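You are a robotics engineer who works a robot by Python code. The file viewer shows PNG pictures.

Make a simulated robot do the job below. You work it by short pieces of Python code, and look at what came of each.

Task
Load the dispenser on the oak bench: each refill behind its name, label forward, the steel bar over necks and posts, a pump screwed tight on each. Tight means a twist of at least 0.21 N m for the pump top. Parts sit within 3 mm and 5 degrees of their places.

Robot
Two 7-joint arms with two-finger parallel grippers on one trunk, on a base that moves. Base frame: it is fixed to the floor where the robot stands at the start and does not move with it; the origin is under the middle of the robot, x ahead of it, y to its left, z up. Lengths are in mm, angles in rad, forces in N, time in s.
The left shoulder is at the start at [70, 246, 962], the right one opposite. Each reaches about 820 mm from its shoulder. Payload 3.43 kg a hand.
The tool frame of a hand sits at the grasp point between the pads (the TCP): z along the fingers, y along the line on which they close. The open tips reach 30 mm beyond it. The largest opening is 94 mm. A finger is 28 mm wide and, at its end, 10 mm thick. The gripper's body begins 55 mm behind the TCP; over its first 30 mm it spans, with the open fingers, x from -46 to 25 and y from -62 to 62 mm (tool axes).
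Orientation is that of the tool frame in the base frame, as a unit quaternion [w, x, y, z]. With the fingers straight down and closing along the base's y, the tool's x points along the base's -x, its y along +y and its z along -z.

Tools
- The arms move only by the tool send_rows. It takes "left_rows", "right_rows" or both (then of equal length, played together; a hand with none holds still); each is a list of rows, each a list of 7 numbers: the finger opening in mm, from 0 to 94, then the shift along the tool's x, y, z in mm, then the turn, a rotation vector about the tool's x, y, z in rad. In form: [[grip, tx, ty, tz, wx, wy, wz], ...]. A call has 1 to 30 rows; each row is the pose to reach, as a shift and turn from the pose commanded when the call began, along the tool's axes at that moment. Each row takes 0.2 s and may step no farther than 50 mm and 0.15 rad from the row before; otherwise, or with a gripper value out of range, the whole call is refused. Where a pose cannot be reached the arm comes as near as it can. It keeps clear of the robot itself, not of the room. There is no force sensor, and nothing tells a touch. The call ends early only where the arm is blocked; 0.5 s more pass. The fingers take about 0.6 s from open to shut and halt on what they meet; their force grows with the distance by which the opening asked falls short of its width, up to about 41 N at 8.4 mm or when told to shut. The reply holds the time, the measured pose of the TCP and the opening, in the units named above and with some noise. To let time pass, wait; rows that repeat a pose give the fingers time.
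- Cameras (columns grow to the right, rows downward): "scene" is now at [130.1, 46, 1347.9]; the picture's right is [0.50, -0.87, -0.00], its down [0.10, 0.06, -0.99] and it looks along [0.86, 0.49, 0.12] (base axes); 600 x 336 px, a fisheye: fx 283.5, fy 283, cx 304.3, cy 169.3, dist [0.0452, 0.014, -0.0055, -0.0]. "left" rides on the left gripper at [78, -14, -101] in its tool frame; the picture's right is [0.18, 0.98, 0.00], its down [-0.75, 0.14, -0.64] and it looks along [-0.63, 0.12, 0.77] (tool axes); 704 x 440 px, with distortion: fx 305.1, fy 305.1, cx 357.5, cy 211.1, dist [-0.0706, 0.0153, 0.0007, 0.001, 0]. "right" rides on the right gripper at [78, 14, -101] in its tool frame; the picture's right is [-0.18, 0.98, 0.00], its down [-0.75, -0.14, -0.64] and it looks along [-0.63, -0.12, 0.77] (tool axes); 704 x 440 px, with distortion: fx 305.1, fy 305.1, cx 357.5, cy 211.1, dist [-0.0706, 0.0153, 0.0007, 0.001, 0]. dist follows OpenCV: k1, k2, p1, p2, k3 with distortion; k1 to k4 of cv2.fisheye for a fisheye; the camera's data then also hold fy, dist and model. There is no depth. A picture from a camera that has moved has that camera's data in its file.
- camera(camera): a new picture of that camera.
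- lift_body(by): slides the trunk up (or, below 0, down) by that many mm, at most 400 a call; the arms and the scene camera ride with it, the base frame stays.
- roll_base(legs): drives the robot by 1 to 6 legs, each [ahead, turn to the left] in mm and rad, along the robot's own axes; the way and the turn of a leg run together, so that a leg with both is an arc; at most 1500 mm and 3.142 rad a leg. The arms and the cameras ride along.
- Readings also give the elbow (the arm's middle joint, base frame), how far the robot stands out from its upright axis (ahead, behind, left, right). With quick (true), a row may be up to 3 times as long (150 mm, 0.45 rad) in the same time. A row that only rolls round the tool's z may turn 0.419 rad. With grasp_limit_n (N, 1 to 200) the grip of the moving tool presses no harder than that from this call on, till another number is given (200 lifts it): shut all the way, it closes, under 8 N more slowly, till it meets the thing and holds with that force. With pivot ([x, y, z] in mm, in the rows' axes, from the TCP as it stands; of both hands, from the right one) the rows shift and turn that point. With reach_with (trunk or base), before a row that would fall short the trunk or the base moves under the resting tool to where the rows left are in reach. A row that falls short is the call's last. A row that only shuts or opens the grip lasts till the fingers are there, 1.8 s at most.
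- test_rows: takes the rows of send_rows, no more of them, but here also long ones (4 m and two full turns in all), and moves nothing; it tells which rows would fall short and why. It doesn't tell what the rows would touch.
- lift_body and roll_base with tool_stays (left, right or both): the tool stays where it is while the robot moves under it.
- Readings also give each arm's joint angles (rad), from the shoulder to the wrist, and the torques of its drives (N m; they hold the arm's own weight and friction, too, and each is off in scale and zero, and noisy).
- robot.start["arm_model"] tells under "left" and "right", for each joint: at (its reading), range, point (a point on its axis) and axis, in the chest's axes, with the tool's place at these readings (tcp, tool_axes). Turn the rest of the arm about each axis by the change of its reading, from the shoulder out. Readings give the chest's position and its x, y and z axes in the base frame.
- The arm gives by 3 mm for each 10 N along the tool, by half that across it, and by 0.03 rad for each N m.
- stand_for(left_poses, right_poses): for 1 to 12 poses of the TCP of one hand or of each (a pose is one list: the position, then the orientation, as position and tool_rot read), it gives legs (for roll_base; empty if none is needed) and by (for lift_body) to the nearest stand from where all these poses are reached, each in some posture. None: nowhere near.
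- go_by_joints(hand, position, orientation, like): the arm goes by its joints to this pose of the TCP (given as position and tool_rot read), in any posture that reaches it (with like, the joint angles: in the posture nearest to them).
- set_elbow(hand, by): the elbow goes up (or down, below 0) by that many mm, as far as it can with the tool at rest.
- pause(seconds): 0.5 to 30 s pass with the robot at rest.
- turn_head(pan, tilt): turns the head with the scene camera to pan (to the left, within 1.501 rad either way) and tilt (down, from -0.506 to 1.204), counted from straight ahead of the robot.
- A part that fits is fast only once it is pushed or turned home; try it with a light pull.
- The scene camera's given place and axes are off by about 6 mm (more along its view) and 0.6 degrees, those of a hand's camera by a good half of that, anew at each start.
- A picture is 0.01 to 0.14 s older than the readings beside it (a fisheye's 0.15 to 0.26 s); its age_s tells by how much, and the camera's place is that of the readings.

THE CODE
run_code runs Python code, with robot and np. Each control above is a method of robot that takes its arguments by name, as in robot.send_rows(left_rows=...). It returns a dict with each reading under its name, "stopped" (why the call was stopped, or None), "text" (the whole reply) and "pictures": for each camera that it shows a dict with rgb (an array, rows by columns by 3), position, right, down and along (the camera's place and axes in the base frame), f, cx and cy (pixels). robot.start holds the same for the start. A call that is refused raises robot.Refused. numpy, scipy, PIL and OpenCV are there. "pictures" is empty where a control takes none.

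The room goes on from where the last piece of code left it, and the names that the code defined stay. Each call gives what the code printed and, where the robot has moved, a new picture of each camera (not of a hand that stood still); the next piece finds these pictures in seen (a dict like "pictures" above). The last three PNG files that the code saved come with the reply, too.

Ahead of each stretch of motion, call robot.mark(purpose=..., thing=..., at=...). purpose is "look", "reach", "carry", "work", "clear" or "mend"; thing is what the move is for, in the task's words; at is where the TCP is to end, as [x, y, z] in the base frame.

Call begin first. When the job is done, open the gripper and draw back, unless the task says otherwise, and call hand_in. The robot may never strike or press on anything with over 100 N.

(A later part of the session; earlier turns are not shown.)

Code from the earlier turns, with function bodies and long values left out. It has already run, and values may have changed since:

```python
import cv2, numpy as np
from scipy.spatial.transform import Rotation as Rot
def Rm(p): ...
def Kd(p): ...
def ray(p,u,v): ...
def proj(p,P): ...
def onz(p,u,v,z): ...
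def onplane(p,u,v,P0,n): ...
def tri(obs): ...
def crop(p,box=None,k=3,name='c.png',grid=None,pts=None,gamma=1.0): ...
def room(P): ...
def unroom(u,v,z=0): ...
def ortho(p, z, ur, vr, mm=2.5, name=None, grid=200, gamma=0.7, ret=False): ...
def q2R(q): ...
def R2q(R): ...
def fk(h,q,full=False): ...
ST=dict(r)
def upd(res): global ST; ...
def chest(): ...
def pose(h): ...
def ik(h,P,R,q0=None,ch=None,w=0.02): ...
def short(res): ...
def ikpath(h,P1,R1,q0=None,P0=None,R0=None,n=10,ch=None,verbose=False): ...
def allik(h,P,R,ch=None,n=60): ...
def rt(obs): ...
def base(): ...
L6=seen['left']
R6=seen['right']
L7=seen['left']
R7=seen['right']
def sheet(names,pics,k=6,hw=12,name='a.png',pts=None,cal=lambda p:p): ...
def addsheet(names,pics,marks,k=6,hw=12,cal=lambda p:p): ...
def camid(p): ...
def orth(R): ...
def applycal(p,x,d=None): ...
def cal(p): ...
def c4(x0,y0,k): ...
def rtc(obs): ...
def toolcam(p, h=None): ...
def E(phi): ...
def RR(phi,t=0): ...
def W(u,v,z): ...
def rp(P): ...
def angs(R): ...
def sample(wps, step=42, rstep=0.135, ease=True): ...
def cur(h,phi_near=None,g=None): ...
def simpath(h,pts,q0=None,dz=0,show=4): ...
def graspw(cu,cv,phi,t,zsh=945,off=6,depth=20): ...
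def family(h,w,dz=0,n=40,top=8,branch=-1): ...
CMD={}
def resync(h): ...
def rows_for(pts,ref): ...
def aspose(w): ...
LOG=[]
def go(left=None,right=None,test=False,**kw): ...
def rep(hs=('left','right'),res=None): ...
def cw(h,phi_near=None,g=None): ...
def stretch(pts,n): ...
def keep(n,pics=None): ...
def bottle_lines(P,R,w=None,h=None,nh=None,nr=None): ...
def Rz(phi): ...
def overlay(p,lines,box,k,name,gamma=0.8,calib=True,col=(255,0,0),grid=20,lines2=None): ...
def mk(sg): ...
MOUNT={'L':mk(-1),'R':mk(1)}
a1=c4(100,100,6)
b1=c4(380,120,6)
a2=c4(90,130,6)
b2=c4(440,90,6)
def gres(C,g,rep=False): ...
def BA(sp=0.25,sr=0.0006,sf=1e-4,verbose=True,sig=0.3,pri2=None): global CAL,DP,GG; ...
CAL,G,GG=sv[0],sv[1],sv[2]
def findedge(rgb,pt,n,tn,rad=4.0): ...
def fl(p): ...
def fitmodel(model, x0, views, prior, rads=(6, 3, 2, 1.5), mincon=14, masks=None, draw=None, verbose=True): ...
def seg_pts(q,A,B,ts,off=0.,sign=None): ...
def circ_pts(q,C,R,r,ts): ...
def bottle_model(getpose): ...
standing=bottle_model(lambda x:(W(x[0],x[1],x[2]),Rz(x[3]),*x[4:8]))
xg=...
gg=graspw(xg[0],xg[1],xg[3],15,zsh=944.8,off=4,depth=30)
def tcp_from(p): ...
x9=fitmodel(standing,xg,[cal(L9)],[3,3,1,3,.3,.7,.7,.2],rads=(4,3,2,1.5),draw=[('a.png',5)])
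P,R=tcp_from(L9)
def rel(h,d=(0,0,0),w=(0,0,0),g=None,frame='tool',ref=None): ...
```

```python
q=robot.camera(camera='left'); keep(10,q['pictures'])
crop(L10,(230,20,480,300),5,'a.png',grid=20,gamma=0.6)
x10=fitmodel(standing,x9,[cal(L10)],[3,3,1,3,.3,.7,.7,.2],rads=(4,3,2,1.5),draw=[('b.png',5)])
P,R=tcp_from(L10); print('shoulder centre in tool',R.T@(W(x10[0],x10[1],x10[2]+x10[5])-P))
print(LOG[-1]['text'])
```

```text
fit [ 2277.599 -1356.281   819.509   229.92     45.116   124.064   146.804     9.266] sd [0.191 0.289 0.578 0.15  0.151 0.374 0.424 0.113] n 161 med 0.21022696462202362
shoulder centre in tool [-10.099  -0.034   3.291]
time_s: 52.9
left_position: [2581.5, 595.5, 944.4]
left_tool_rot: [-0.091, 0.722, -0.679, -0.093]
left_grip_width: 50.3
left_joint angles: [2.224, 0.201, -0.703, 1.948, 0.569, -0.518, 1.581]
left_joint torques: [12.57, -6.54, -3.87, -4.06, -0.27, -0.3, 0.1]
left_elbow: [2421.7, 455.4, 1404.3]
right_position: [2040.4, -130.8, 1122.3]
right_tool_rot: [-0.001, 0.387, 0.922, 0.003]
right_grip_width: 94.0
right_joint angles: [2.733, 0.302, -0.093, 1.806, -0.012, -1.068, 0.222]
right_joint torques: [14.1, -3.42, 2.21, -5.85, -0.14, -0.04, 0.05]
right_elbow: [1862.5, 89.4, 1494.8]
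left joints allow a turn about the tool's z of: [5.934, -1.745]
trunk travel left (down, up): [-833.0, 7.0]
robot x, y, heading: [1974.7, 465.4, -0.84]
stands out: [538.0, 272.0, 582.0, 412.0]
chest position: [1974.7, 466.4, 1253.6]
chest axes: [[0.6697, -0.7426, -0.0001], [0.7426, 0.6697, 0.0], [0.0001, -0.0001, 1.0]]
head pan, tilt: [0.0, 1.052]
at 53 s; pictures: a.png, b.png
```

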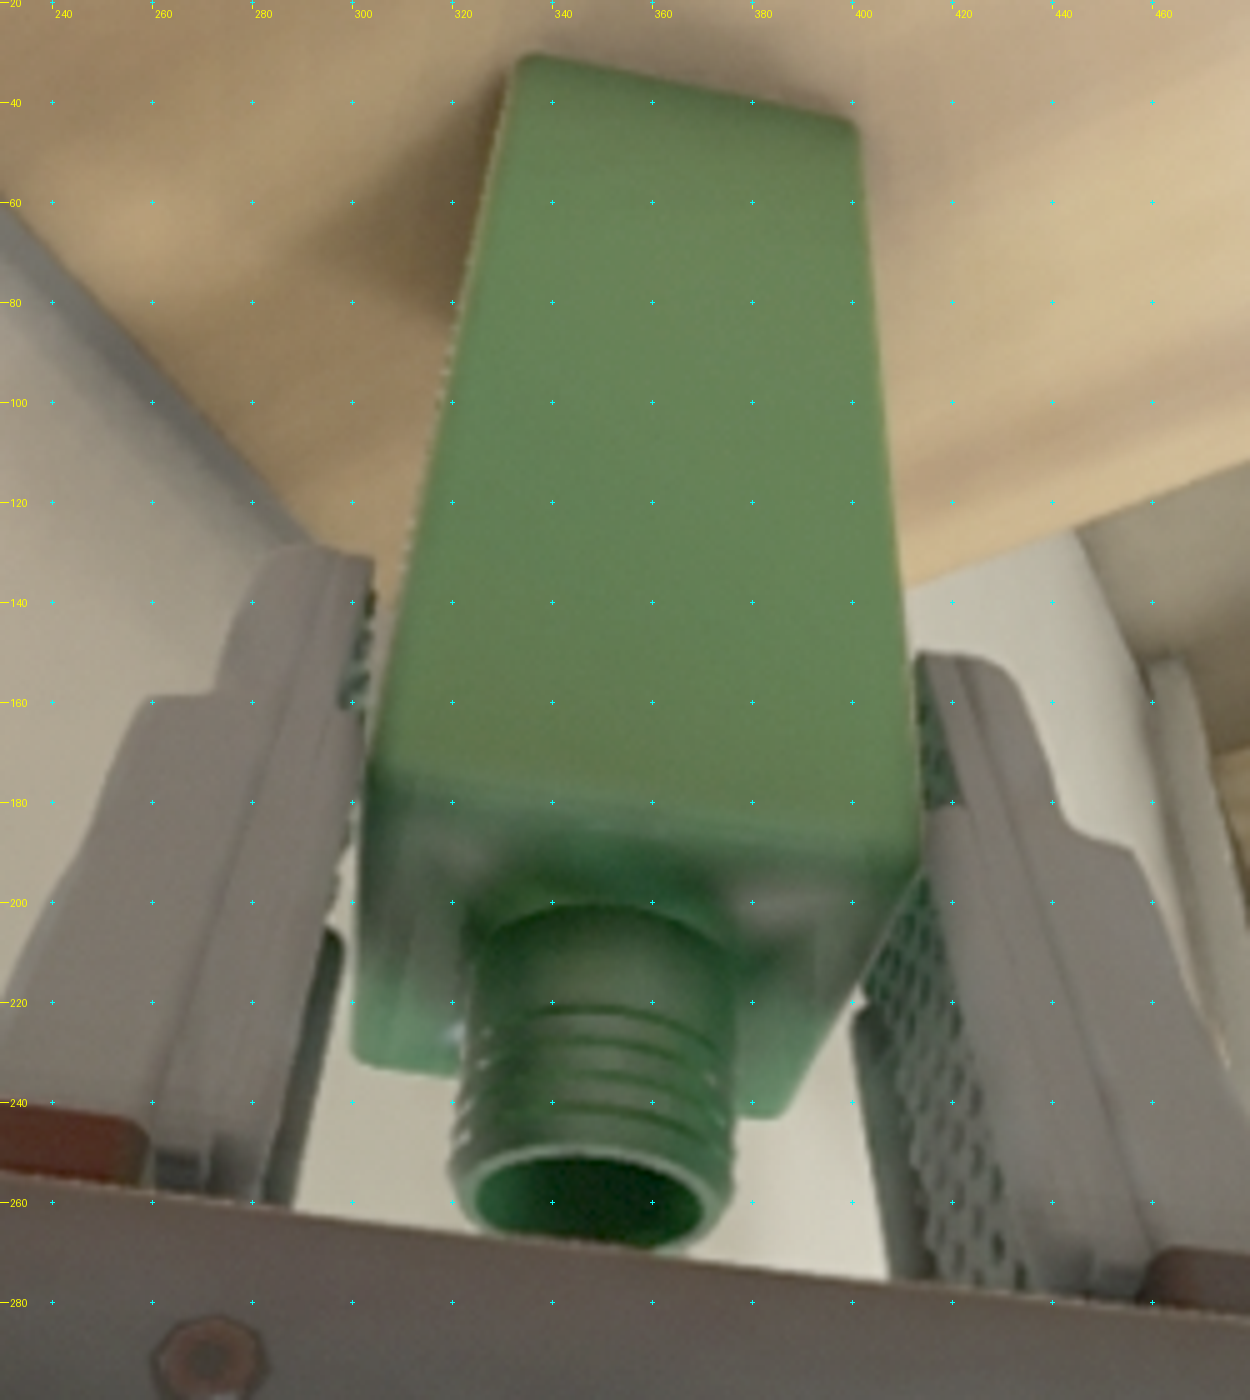

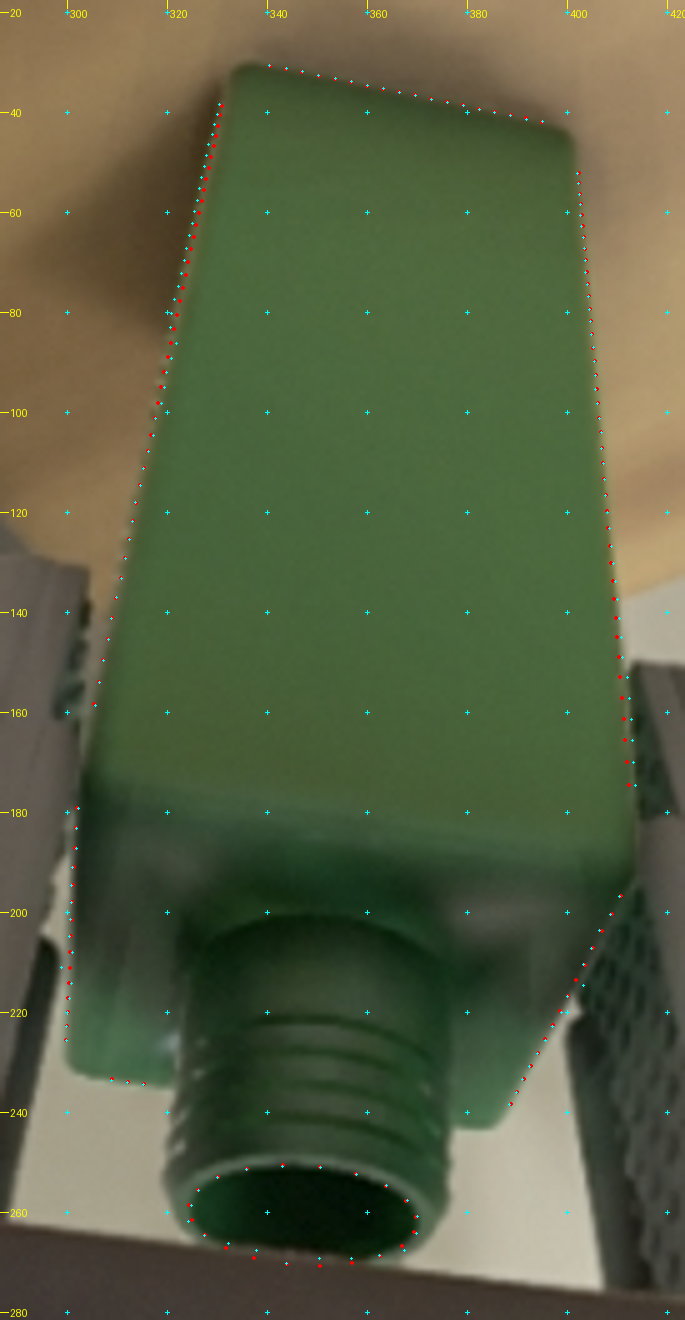

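```python
robot.mark(purpose="reach",thing="green refill",at=list(W(*gg[:3])))
r=go(left=[rel('left',g=0)],grasp_limit_n=20)
```

```text
left [ 2270.6 -1365.1   944.4] ang [229.6  15.   -0.3] g 50.3 q [2.222, 0.199, -0.702, 1.946, 0.569, -0.522, 1.583] el [ 2054. -1350.  1405.] | err [ 1.6 -0.3  2.1] [ 0.005  0.001 -0.002]
    tq [13.88, -5.71, -3.68, -4.71, -0.18, -0.24, 0.01] t 53.7 chest z 1253.6
at 54 s; pictures: scene
```

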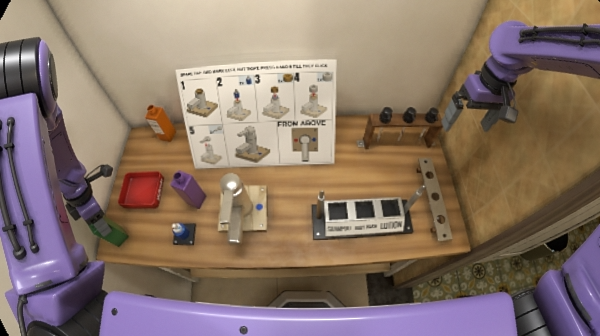

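```python
r=go(left=[rel('left',g=39.5)],grasp_limit_n=200)
```

```text
left [ 2270.6 -1365.1   944.4] ang [229.6  15.   -0.3] g 49.9 q [2.222, 0.199, -0.702, 1.946, 0.569, -0.522, 1.583] el [ 2054. -1350.  1405.] | err [ 1.6 -0.3  2.1] [ 0.005  0.001 -0.002]
    tq [13.32, -5.96, -3.23, -4.54, -0.19, -0.1, 0.08] t 54.3 chest z 1253.6
at 54 s; pictures: scene
```

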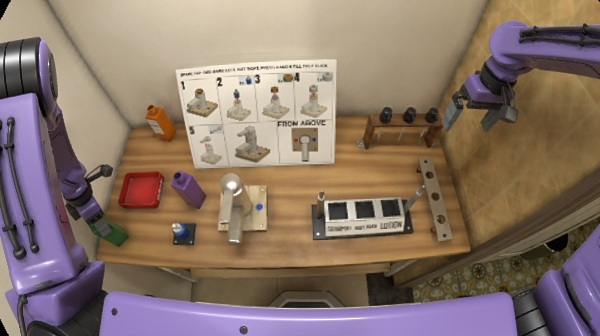

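```python
def toolcam(c):
    q=dict(L7 if c=='L' else R7); Rt,pt=MOUNT[c]; q['position']=pt+GG[9+3*(c=='R'):12+3*(c=='R')]; q['right'],q['down'],q['along']=Rt.T
    return applycal(q,CAL[c])
TL,TR=toolcam('L'),toolcam('R'); a3=c4(230,20,5)
ob=[(TL,-1,68.1,a1(1075,645)),(TL,-1,68.1,a1(988,945)),(TL,1,68.1,b1(231,655)),(TL,1,68.1,b1(297,945)),(TL,-1,50.3,a3(344,945)),(TL,-1,50.3,a3(293,1205)),(TL,1,50.3,a3(851,1025)),(TL,1,50.3,a3(890,1278)),(TR,-1,94,a2(1075,580)),(TR,-1,94,a2(985,880)),(TR,1,94,b2(214,640)),(TR,1,94,b2(355,938))]
for xx in(-12,-14,-16):
    print(xx,[ (round(s_*P[1]-w/2,1),round(P[2],1)) for T,s_,w,uv in ob for P in [onplane(T,*uv,[xx,0,0],[1,0,0])]])
print('near rib end',[onplane(TL,*a3(*A),[13,0,0],[1,0,0]) for A in((350,712),(362,722),(938,808),(965,808))])
print('tips',[onplane(TL,*a3(*A),[13.5,0,0],[1,0,0]) for A in((374,558),(918,652))])
q=robot.camera(camera='left'); keep(11,q['pictures'])
crop(L11,(270,110,450,280),8,'a.png',grid=20,gamma=0.5)
crop(R8,(180,130,300,290),9,'b.png',grid=20,gamma=0.5)
```

```text
-12 [(np.float64(-2.0), np.float64(4.2)), (np.float64(-2.1), np.float64(-25.0)), (np.float64(-1.8), np.float64(2.5)), (np.float64(-1.8), np.float64(-25.3)), (np.float64(-1.7), np.float64(5.1)), (np.float64(-2.1), np.float64(-25.2)), (np.float64(-1.7), np.float64(3.7)), (np.float64(-1.8), np.float64(-25.5)), (np.float64(-1.9), np.float64(3.5)), (np.float64(-2.2), np.float64(-24.4)), (np.float64(-1.8), np.float64(3.8)), (np.float64(-1.9), np.float64(-24.4))]
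-14 [(np.float64(-1.6), np.float64(6.5)), (np.float64(-1.7), np.float64(-23.3)), (np.float64(-0.8), np.float64(4.8)), (np.float64(-0.7), np.float64(-23.6)), (np.float64(-1.5), np.float64(7.4)), (np.float64(-1.9), np.float64(-23.6)), (np.float64(-0.8), np.float64(6.0)), (np.float64(-1.0), np.float64(-23.9)), (np.float64(-0.5), np.float64(5.8)), (np.float64(-0.8), np.float64(-22.7)), (np.float64(-1.0), np.float64(6.2)), (np.float64(-1.1), np.float64(-22.7))]
-16 [(np.float64(-1.2), np.float64(8.8)), (np.float64(-1.3), np.float64(-21.7)), (np.float64(0.2), np.float64(7.1)), (np.float64(0.3), np.float64(-22.0)), (np.float64(-1.3), np.float64(9.7)), (np.float64(-1.7), np.float64(-21.9)), (np.float64(0.0), np.float64(8.3)), (np.float64(-0.2), np.float64(-22.2)), (np.float64(0.8), np.float64(8.2)), (np.float64(0.5), np.float64(-21.0)), (np.float64(-0.1), np.float64(8.6)), (np.float64(-0.3), np.float64(-21.0))]
near rib end [array([ 13.   , -24.471,   4.065]), array([ 13.   , -23.363,   2.887]), array([13.   , 23.837,  3.515]), array([13.   , 26.296,  4.176])]
tips [array([ 13.5  , -25.988,  29.971]), array([13.5  , 25.958, 29.551])]
at 54 s; pictures: a.png, b.png
```

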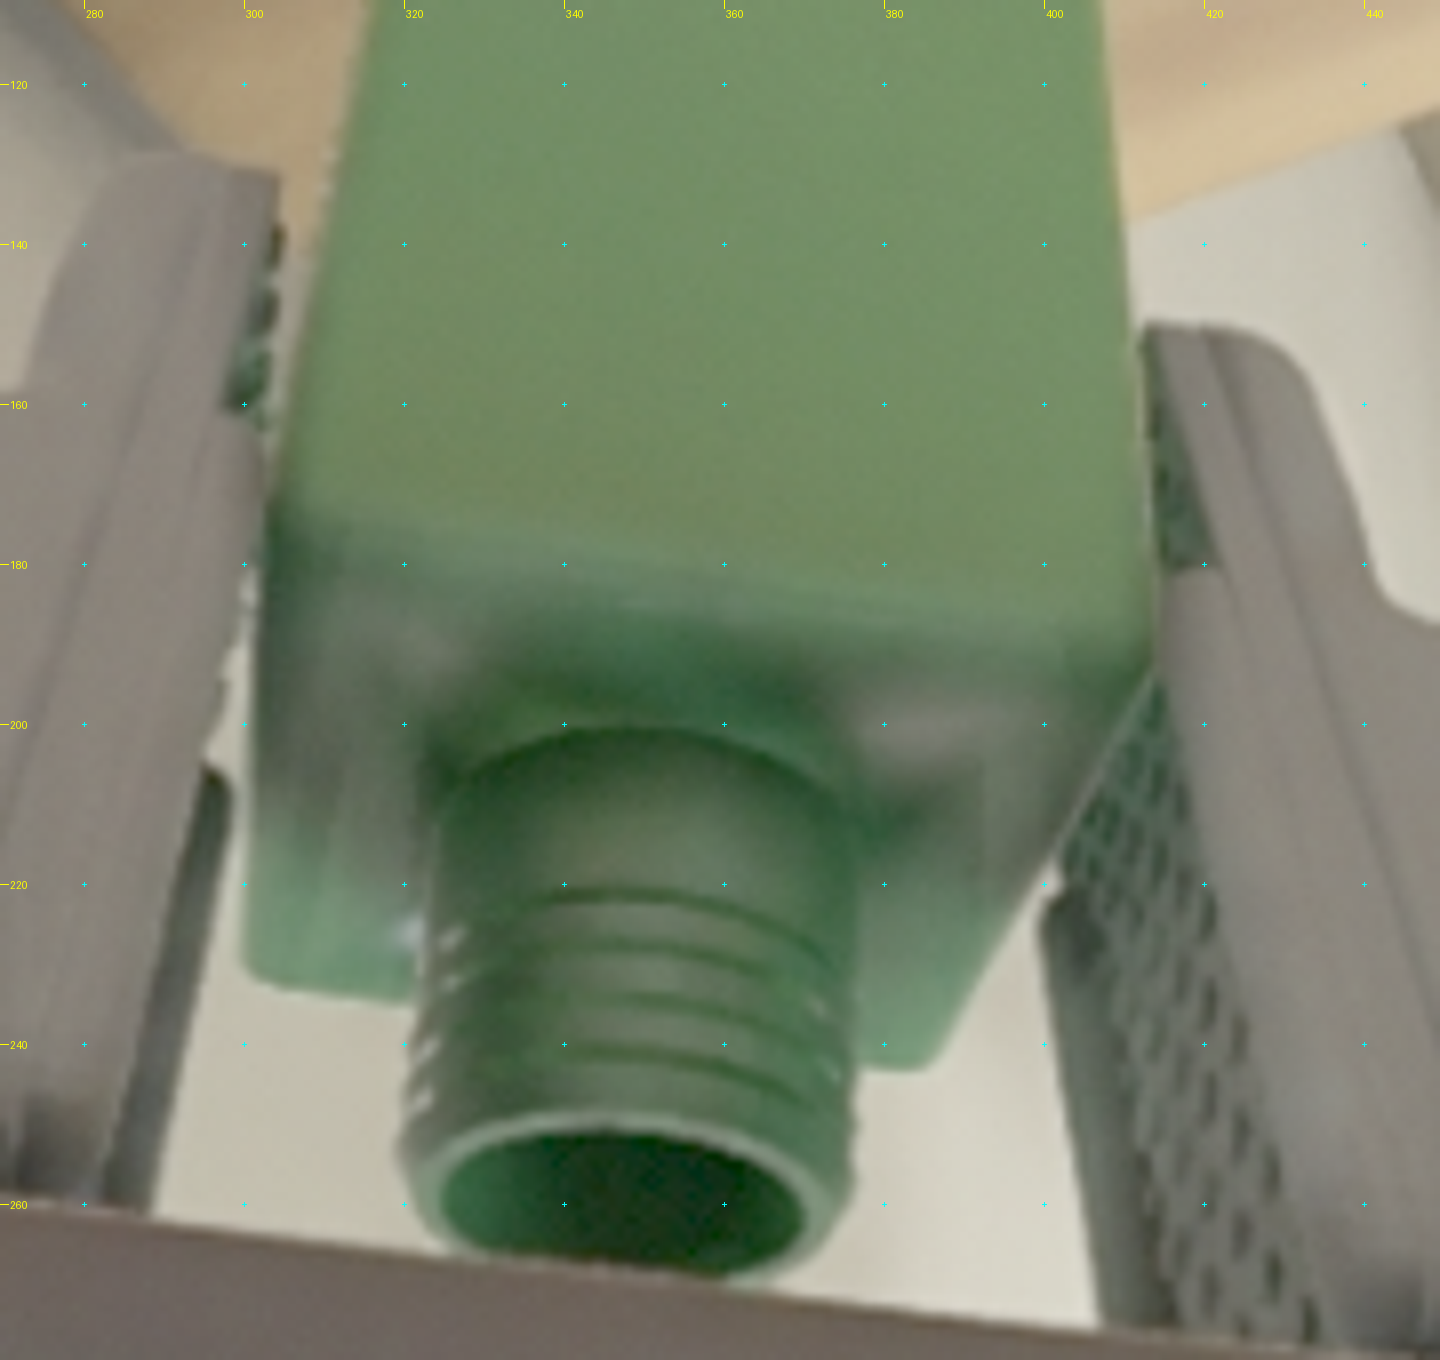

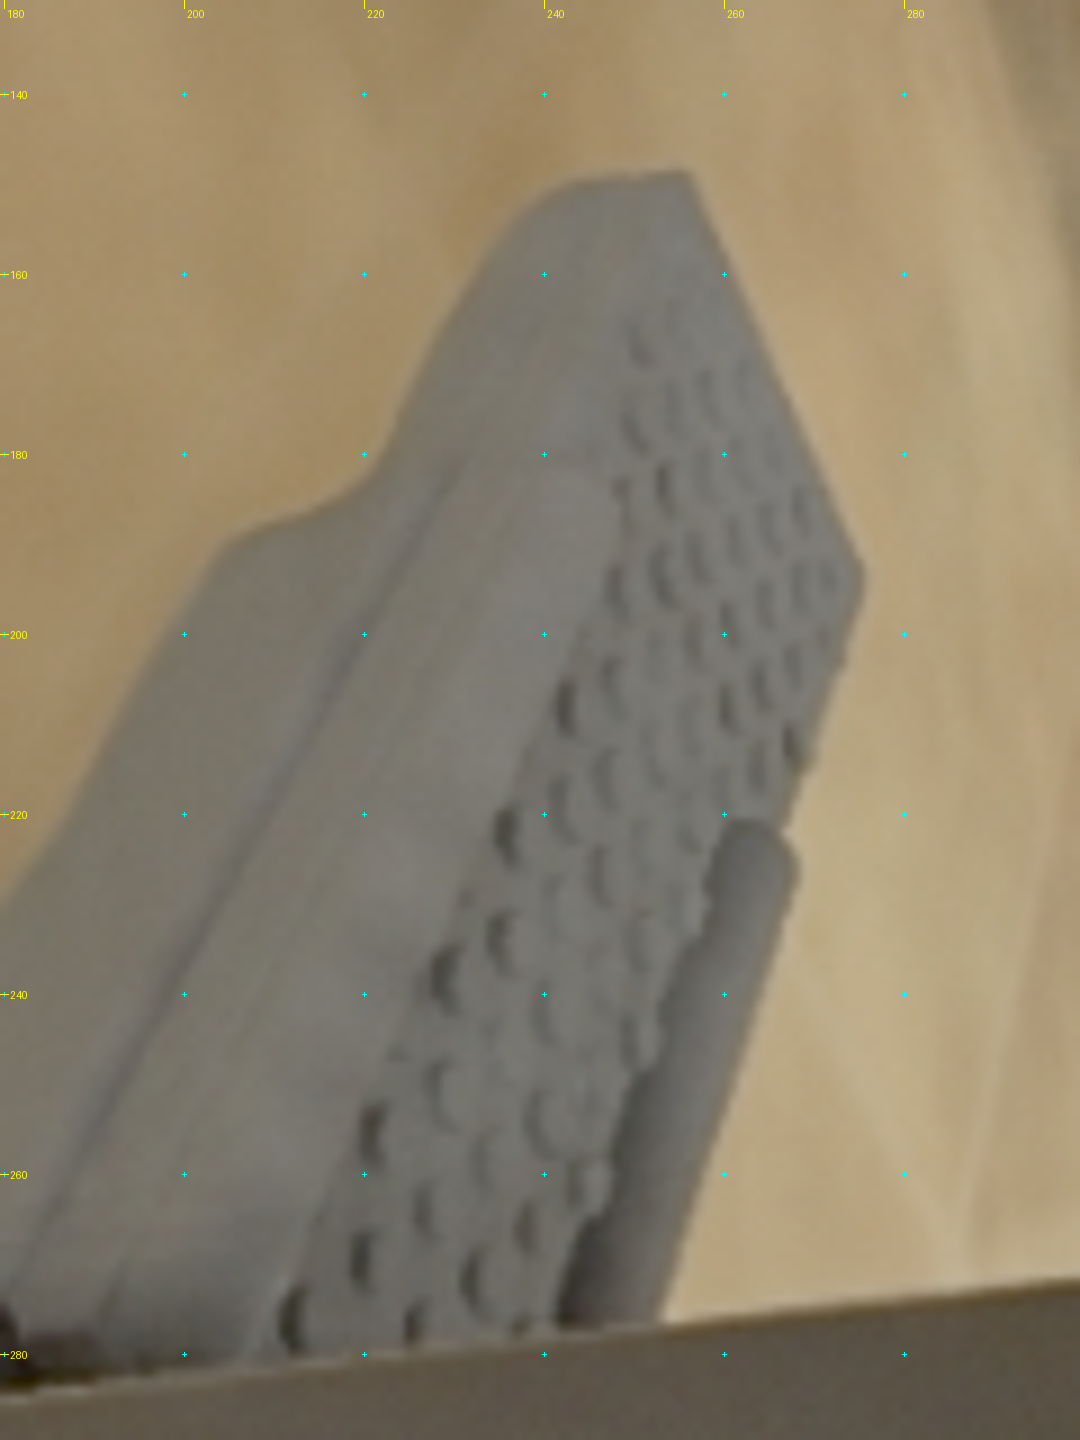

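```python
robot.mark(purpose="mend",thing="green refill",at=list(CMD['left'][0]+[0,0,10]))
a_=rel('left',g=55); b_=rel('left',(-1.5,0,-10),g=55); c_=rel('left',(-1.5,0,-10),g=38)
r=go(left=[a_,b_,b_,c_])
```

```text
left [ 2269.8 -1365.9   954.9] ang [229.6  15.   -0.3] g 45.8 q [2.244, 0.18, -0.714, 1.958, 0.571, -0.543, 1.59] el [ 2049. -1349.  1409.] | err [ 1.6 -0.3  2.5] [ 0.005  0.001 -0.002]
    tq [14.04, -6.57, -3.73, -4.84, -0.21, -0.16, 0.02] t 56.2 chest z 1253.6
at 56 s; pictures: scene, left
```

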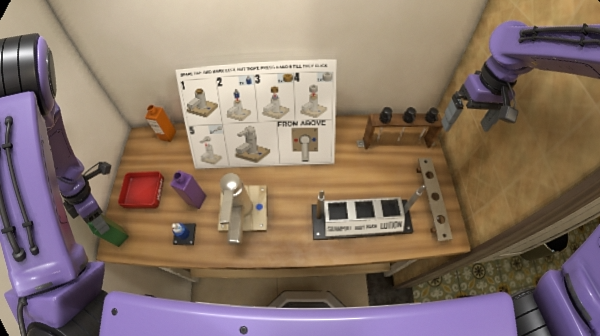

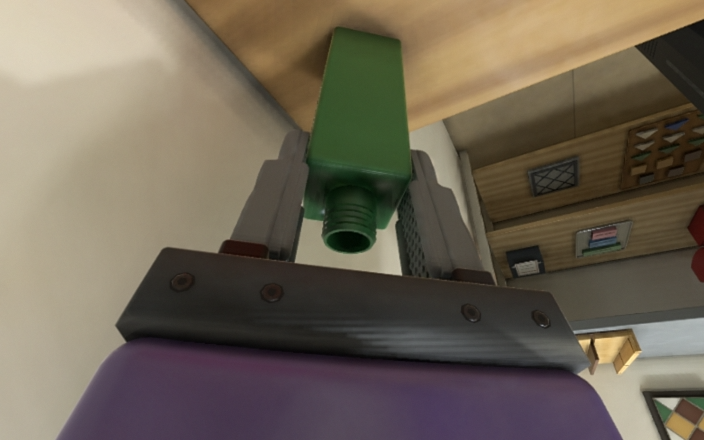

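```python
keep(12)
def inhand_model(): 
    # bottle frame in the tool frame: x[0:3] shoulder centre, x[3:6] rotvec about nominal
    R0=np.array([[1,0,0],[0,-1,0],[0,0,-1.]])
    def gp(x):
        R=Rot.from_rotvec(x[3:6]).as_matrix()@R0; return x[:3]-R[:,2]*x[7],R,x[6],x[7],x[7]+x[8],x[9]
    return gp
gp=inhand_model(); inh=bottle_model(gp)
def tview(p):
    q=dict(TL if p['cam']=='L' else TR); q['rgb']=p['rgb']; q.pop('flt',None); q['cam']=p['cam']; return q
def fingermask(p,w,pad=2):
    T=tview(p); m=np.zeros(p['rgb'].shape[:2],np.uint8)
    for s_ in(-1,1):
        V=[[x,s_*(w/2+y),z] for x in(-14,14) for y,z in((0,30),(11,30),(-2,5),(18,5),(-2,-55),(20,-55))]
        cv2.fillConvexPoly(m,cv2.convexHull(proj(T,V).astype(np.int32)),1)
    return m
def railmask(p):
    T=tview(p); m=np.zeros(p['rgb'].shape[:2],np.uint8); uv=proj(T,np.linspace([25,-50,-54],[25,50,-54],12))
    cv2.fillPoly(m,[np.r_[uv,[[700,440],[0,440]]].astype(np.int32)],1); return m
mk12=railmask(L12)|fingermask(L12,45.8)
xh=fitmodel(inh,[-8.6,0,13.3,0,-0.262,0,45.3,124.5,23,9.4],[tview(L12)],[3,1,3,.02,.03,.02,.7,1,.7,.2],rads=(4,3,2,1.5),masks=[mk12],draw=[('a.png',5)])
# dispenser: x = u,v,z(rim),yaw,pitch,wu,wv,wall_front,wall_back,wall_side
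def disp_frame(x): return W(x[0],x[1],x[2]),Rz(x[3])
def disp_model(x,q,sel):
    P,R=disp_frame(x); pit,wu,wv,tb,ts_=x[4:9]; S=[]
    for k in(-1,0,1):
        c=[(k*pit+a*wu/2,b*wv/2) for a,b in((1,1),(1,-1),(-1,-1),(-1,1))]
        S+=[(c[i],c[(i+1)%4]) for i in range(4)]
    e=pit+wu/2+ts_; S+=[((-e,-wv/2-tb),(e,-wv/2-tb)),((-e,-wv/2),(-e,wv/2)),((e,-wv/2),(e,wv/2))]
    out=[seg_pts(q,P+R@[*A,0],P+R@[*B,0],np.linspace(.12,.88,(30 if i==12 else 9) if q['cam']!='S' else 4)) for i,(A,B) in enumerate(S)]
    return np.concatenate([o[0] for o in out]),np.concatenate([o[1] for o in out]),1
vs=[R6,R7,L6]
xd=fitmodel(disp_model,[1582.7,-1419.4,866,0.6,70,48,47,5,8],[cal(p) for p in vs],[3,3,3,1,1,2,2,2,2],rads=(3,2,1.5),mincon=25,masks=[railmask(p)|fingermask(p,94) for p in vs],draw=[('b.png',7),(None,0),('c.png',7)])
```

```text
fit [ -8.975   0.044  13.052  -0.004   0.253   0.002  45.236 124.505  11.718  11.555] sd [1.119 0.2   1.443 0.002 0.005 0.005 0.56  1.    0.326 0.186] n 95 med 0.13470351897400765
fit [ 1582.622 -1419.827   865.443     0.821    69.956    48.165    46.984     5.102     9.612] sd [0.049 0.07  0.119 0.044 0.066 0.106 0.12  0.089 0.128] n 310 med 0.14709815853685645
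at 56 s; pictures: a.png, b.png, c.png
```

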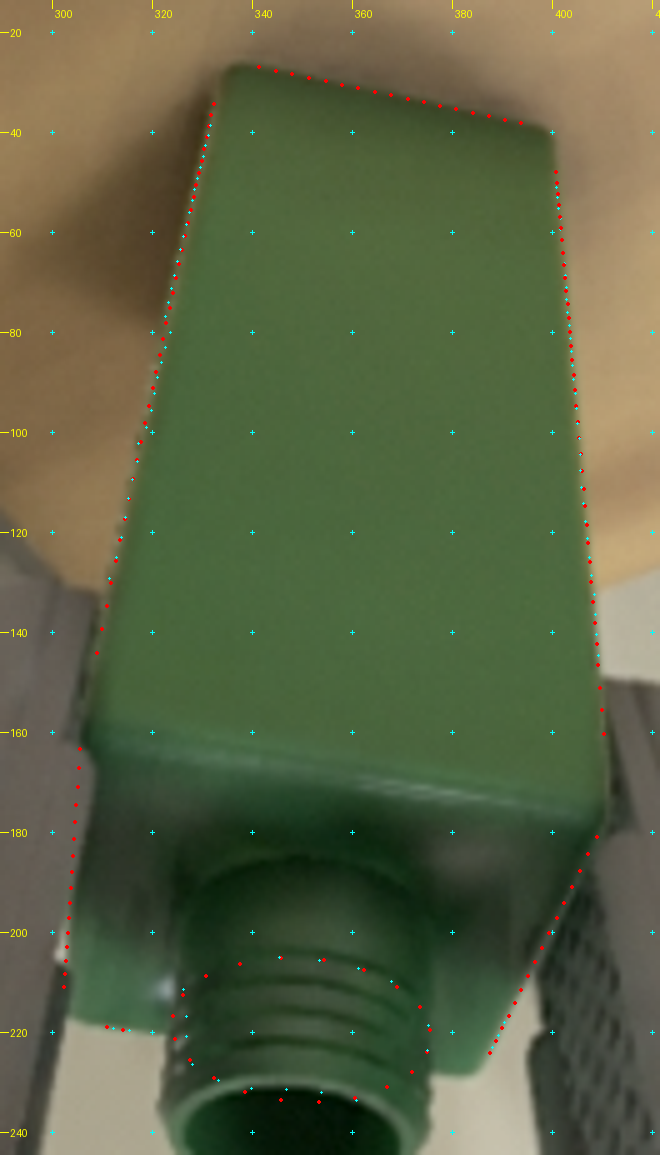

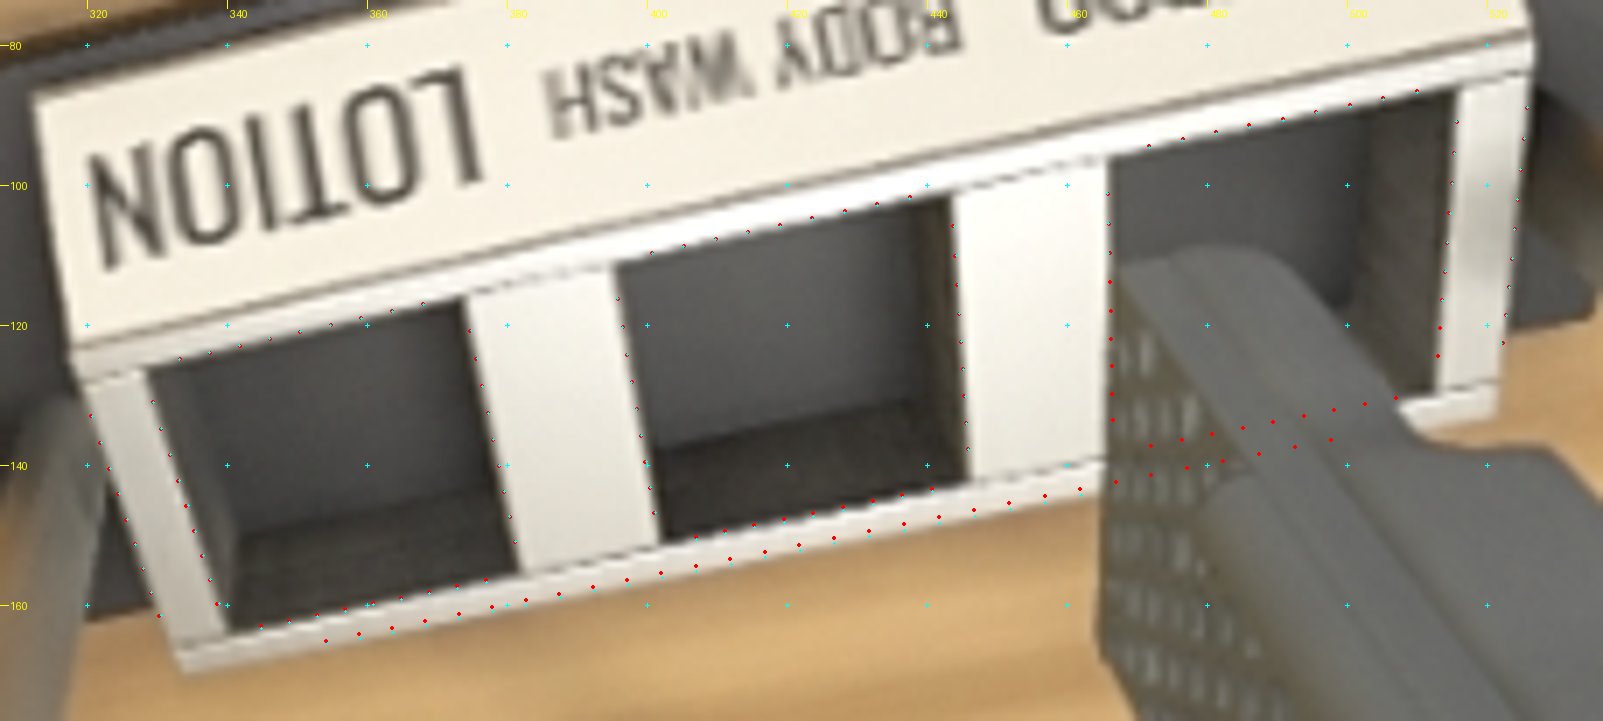

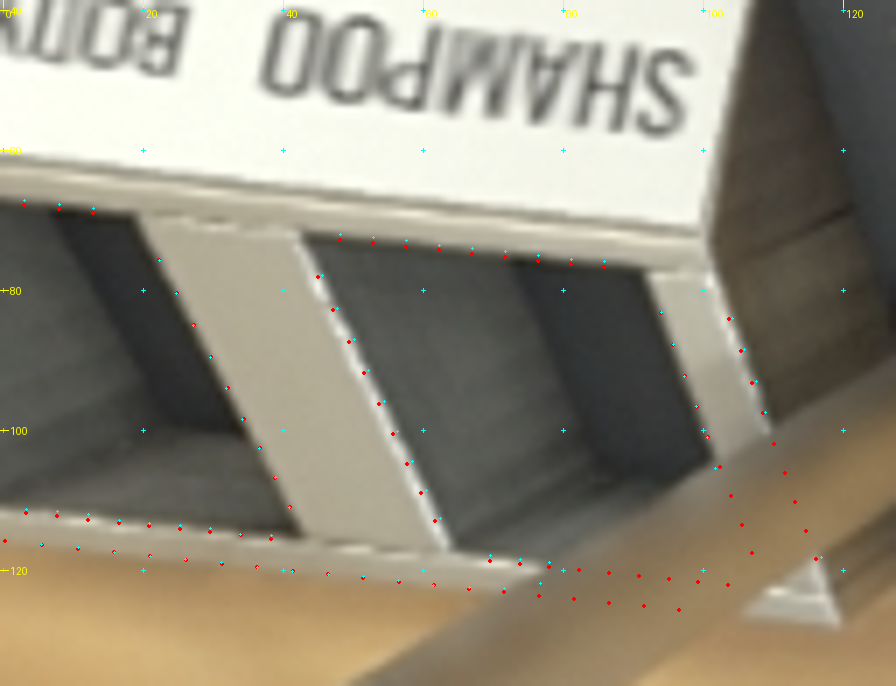

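```python
xh=fitmodel(inh,[-9,0,13.1,0,0.258,0,45.5,124.5,23,9.4],[tview(L12)],[3,1,3,.02,.03,.02,.5,1,.7,.2],rads=(3,2,1.5),masks=[mk12],draw=[('a.png',4)])
c=cw('left',230,38)
p=sample([c,[c[0]-4,c[1]-3,c[2]+35,c[3],15,38],[2215,-1440,1080,200,15,38],[2090,-1495,1175,145,15,38],[1900,-1465,1230,65,15,38],[1740,-1410,1255,3,15,38]])
print(len(p)); simpath('left',p)
t=go(left=p,test=True)
```

```text
fit [ -9.557   0.046  13.598   0.      0.261   0.008  45.536 124.11   23.011   9.571] sd [0.749 0.141 0.896 0.002 0.004 0.004 0.326 0.91  0.244 0.133] n 122 med 0.11817125830222329
32
   [ 2234. -1416.  1055.   212.    15.] [ 2.48 -0.05 -0.71  2.01  0.5  -0.75  1.54] err 0.0 0.0 el [ 1987. -1311.  1469.]
   [ 2177. -1466.  1119.   182.    15.] [ 2.69 -0.15 -0.55  2.02  0.38 -0.82  1.29] err 0.0 0.0 el [ 1954. -1261.  1503.]
   [ 2105. -1494.  1168.   151.    15.] [ 2.91 -0.16 -0.34  2.05  0.28 -0.86  1.01] err 0.0 0.0 el [ 1948. -1207.  1527.]
   [ 2034. -1491.  1196.   121.    15.] [ 2.95 -0.38 -0.32  2.06  0.73 -1.    0.33] err 12.7 0.049 el [ 1887. -1191.  1515.]
   [ 1962. -1479.  1216.    90.    15.] [ 2.95 -0.38 -0.24  1.96  0.9  -1.21 -0.08] err 36.2 0.154 el [ 1884. -1191.  1514.]
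   [ 1888. -1462.  1232.    60.    15.] [ 2.95 -0.38 -0.11  1.86  1.03 -1.41 -0.41] err 48.7 0.22 el [ 1881. -1192.  1513.]
   [ 1810. -1438.  1246.    30.    15.] [ 2.9   0.49  0.73  2.07 -0.19 -1.18  0.17] err 0.0 0.0 el [ 2103. -1203.  1506.]
   [ 1740. -1410.  1255.     3.    15.] [ 2.72  0.41  0.97  1.96 -0.12 -1.27 -0.1 ] err 0.0 0.0 el [ 2076. -1244.  1499.]
left hand would fall short: row 8, 9, 10, 11, 12, 13, 14, 15, 16 (row 8: the arm would meet the robot's body; short by 36.0 mm and 0.262 rad; another posture of the arm reaches the last pose; with reach_with the robot looks for a place from which the rows are in reach)
at 56 s; pictures: scene, a.png
```

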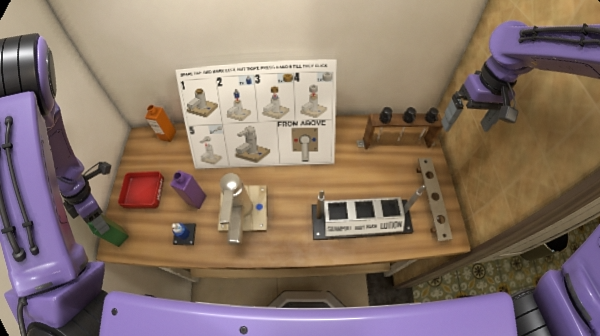

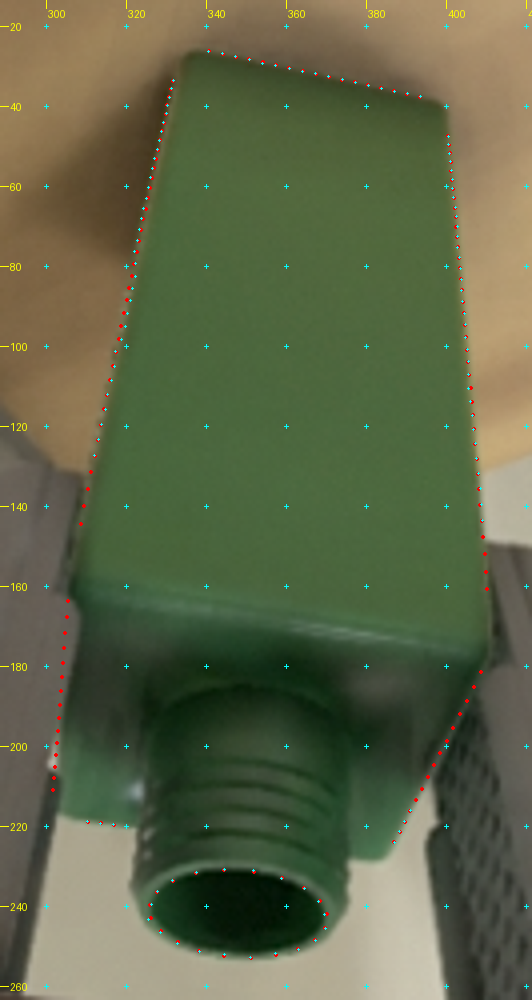

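```python
p=sample([c,[c[0]-4,c[1]-3,c[2]+35,c[3],15,38],[2210,-1465,1075,200,15,38],[2085,-1555,1150,145,15,38],[1900,-1545,1170,68,15,38],[1730,-1425,1245,3,15,38]])
print(len(p)); simpath('left',p,show=3)
t=go(left=p,test=True)
```

```text
32
   [ 2244. -1406.  1035.   220.    15.] [ 2.42 -0.01 -0.73  1.99  0.54 -0.74  1.62] err 0.0 0.0 el [ 1998. -1323.  1456.]
   [ 2204. -1472.  1081.   197.    15.] [ 2.51 -0.1  -0.61  1.92  0.46 -0.82  1.47] err 0.0 0.0 el [ 1969. -1303.  1474.]
   [ 2154. -1522.  1120.   174.    15.] [ 2.61 -0.14 -0.47  1.86  0.38 -0.87  1.29] err 0.0 0.0 el [ 1955. -1281.  1490.]
   [ 2100. -1553.  1146.   151.    15.] [ 2.7  -0.13 -0.32  1.84  0.31 -0.88  1.06] err 0.0 0.0 el [ 1954. -1261.  1503.]
   [ 2047. -1555.  1156.   129.    15.] [ 2.81 -0.09 -0.17  1.9   0.21 -0.81  0.81] err 0.0 0.0 el [ 1963. -1236.  1517.]
   [ 1992. -1552.  1160.   106.    15.] [ 2.87 -0.01 -0.02  1.95  0.11 -0.78  0.56] err 0.0 0.0 el [ 1981. -1222.  1524.]
   [ 1937. -1548.  1165.    83.    15.] [ 2.87  0.08  0.13  1.96  0.02 -0.78  0.34] err 0.0 0.0 el [ 2003. -1220.  1524.]
   [ 1880. -1541.  1174.    60.    15.] [ 2.84  0.16  0.3   1.93 -0.04 -0.84  0.12] err 0.0 0.0 el [ 2023. -1228.  1519.]
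   [ 1821. -1508.  1196.    37.    15.] [ 2.83  0.23  0.49  1.93 -0.05 -0.95 -0.07] err 0.0 0.0 el [ 2038. -1228.  1517.]
   [ 1761. -1455.  1227.    14.    15.] [ 2.82  0.27  0.71  1.93 -0.01 -1.1  -0.23] err 0.0 0.0 el [ 2043. -1227.  1517.]
   [ 1730. -1425.  1245.     3.    15.] [ 2.81  0.26  0.83  1.91  0.04 -1.18 -0.3 ] err 0.0 0.0 el [ 2039. -1229.  1516.]
left hand would fall short: row 13 (row 13: the arm would meet the robot's body; short by 24.0 mm and 3.211 rad; another posture of the arm reaches the last pose; with reach_with the robot looks for a place from which the rows are in reach)
at 56 s; pictures: scene
```

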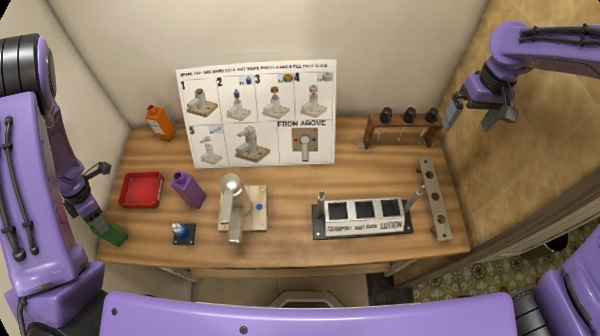

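```python
def rows_for(pts,ref):
    P0,R0=ref; out=[]; prev=np.zeros(3)
    for w in pts:
        if isinstance(w,tuple): P,R,g=w
        else: P,R,g=W(*w[:3]),RR(w[3],w[4]),w[5]
        v=Rot.from_matrix(R0.T@R).as_rotvec(); a=np.linalg.norm(v)
        if a>1e-6: v=min([v*(a+2*np.pi*k)/a for k in(-2,-1,0,1)],key=lambda y:np.linalg.norm(y-prev))
        prev=v
        out.append([float(np.clip(g,0,94)),*map(float,R0.T@(P-P0)),*map(float,v)])
    return out
p=sample([c,[c[0]-4,c[1]-3,c[2]+35,c[3],15,38],[2210,-1465,1075,200,15,38],[2085,-1555,1150,145,15,38],[1900,-1545,1170,68,15,38],[1730,-1425,1245,3,15,38]],rstep=0.148,step=45)
print(len(p)); t=go(left=p,test=True)
if 'every row' in t['text']:
    robot.mark(purpose="carry",thing="green refill",at=list(W(1730,-1425,1245)))
    r=go(left=p)
```

```text
29
every row is in reach
left [ 1730.  -1424.1  1248.6] ang [ 3.1 14.9  0.2] g 37.8 q [2.773, 0.302, 0.871, 1.902, -0.023, -1.21, -0.234] el [ 2047. -1237.  1512.] | err [-0.   0.9  3.6] [-0.003  0.002 -0.001]
    tq [11.04, 3.85, 2.92, -8.66, 0.01, 0.07, 0.0] t 62.7 chest z 1253.8
at 63 s; pictures: scene, left
```

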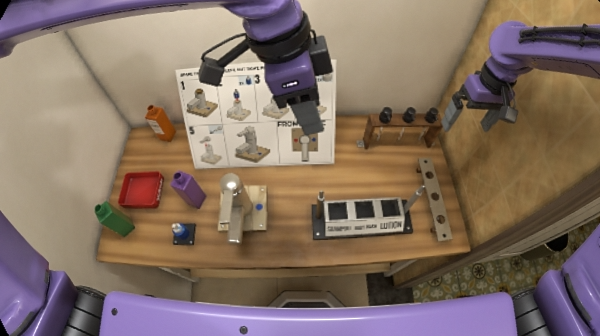

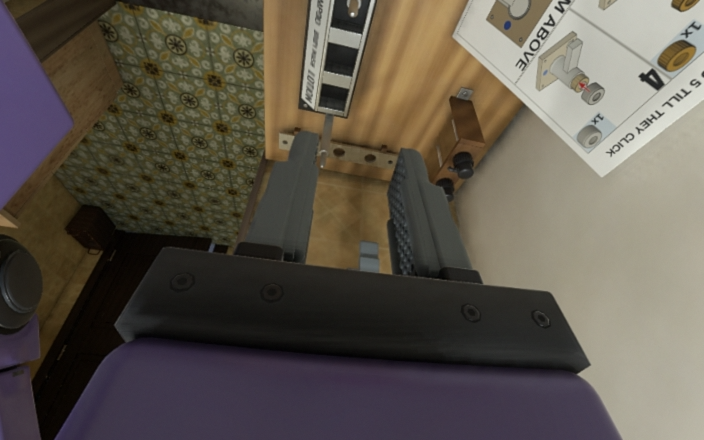

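```python
keep(13)
crop(S13,(70,180,170,260),12,'a.png',grid=10)
x13=fitmodel(standing,[2262,-1385,820.3,229.5,45,124.5,147.5,9.4],[cal(S13)],[20,20,.3,30,.2,.3,.3,.2],rads=(6,5,4,3,2,1.5),draw=[('b.png',12)])
crop(L12,(270,110,450,280),8,'c.png',grid=20,gamma=0.5)
for l in LOG[-3:]: print(l['time_s'],l['left_grip_width'],l['left_joint torques'])
print(LOG[-1]['text'])
```

```text
fit [ 2261.873 -1389.587   820.294   224.144    44.965   124.49    147.5       9.4  ] sd [0.736 0.433 0.3   1.418 0.2   0.296 0.3   0.2  ] n 33 med 0.07579754694569321
54.3 49.9 [13.32, -5.96, -3.23, -4.54, -0.19, -0.1, 0.08]
56.2 45.8 [14.04, -6.57, -3.73, -4.84, -0.21, -0.16, 0.02]
62.7 37.8 [11.04, 3.85, 2.92, -8.66, 0.01, 0.07, 0.0]
time_s: 62.7
left_position: [2233.7, 177.3, 1248.6]
left_tool_rot: [0.053, 0.909, 0.396, -0.118]
left_grip_width: 37.8
left_joint angles: [2.773, 0.302, 0.871, 1.902, -0.023, -1.21, -0.234]
left_joint torques: [11.04, 3.85, 2.92, -8.66, 0.01, 0.07, 0.0]
left_elbow: [2332.2, 532.0, 1511.7]
right_position: [2040.4, -130.8, 1122.3]
right_tool_rot: [-0.001, 0.387, 0.922, 0.003]
right_grip_width: 94.0
right_joint angles: [2.733, 0.302, -0.093, 1.806, -0.012, -1.066, 0.222]
right_joint torques: [14.18, -3.32, 2.27, -5.69, -0.1, 0.05, 0.02]
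right_elbow: [1862.5, 89.4, 1494.8]
left joints allow a turn about the tool's z of: [4.363, -3.491]
trunk travel left (down, up): [-833.0, 7.0]
robot x, y, heading: [1974.7, 465.4, -0.838]
stands out: [538.0, 272.0, 380.0, 412.0]
chest position: [1974.6, 466.4, 1253.8]
chest axes: [[0.6698, -0.7425, -0.0001], [0.7425, 0.6698, 0.0], [0.0001, 0.0, 1.0]]
head pan, tilt: [0.0, 1.052]
at 63 s; pictures: a.png, b.png, c.png
```

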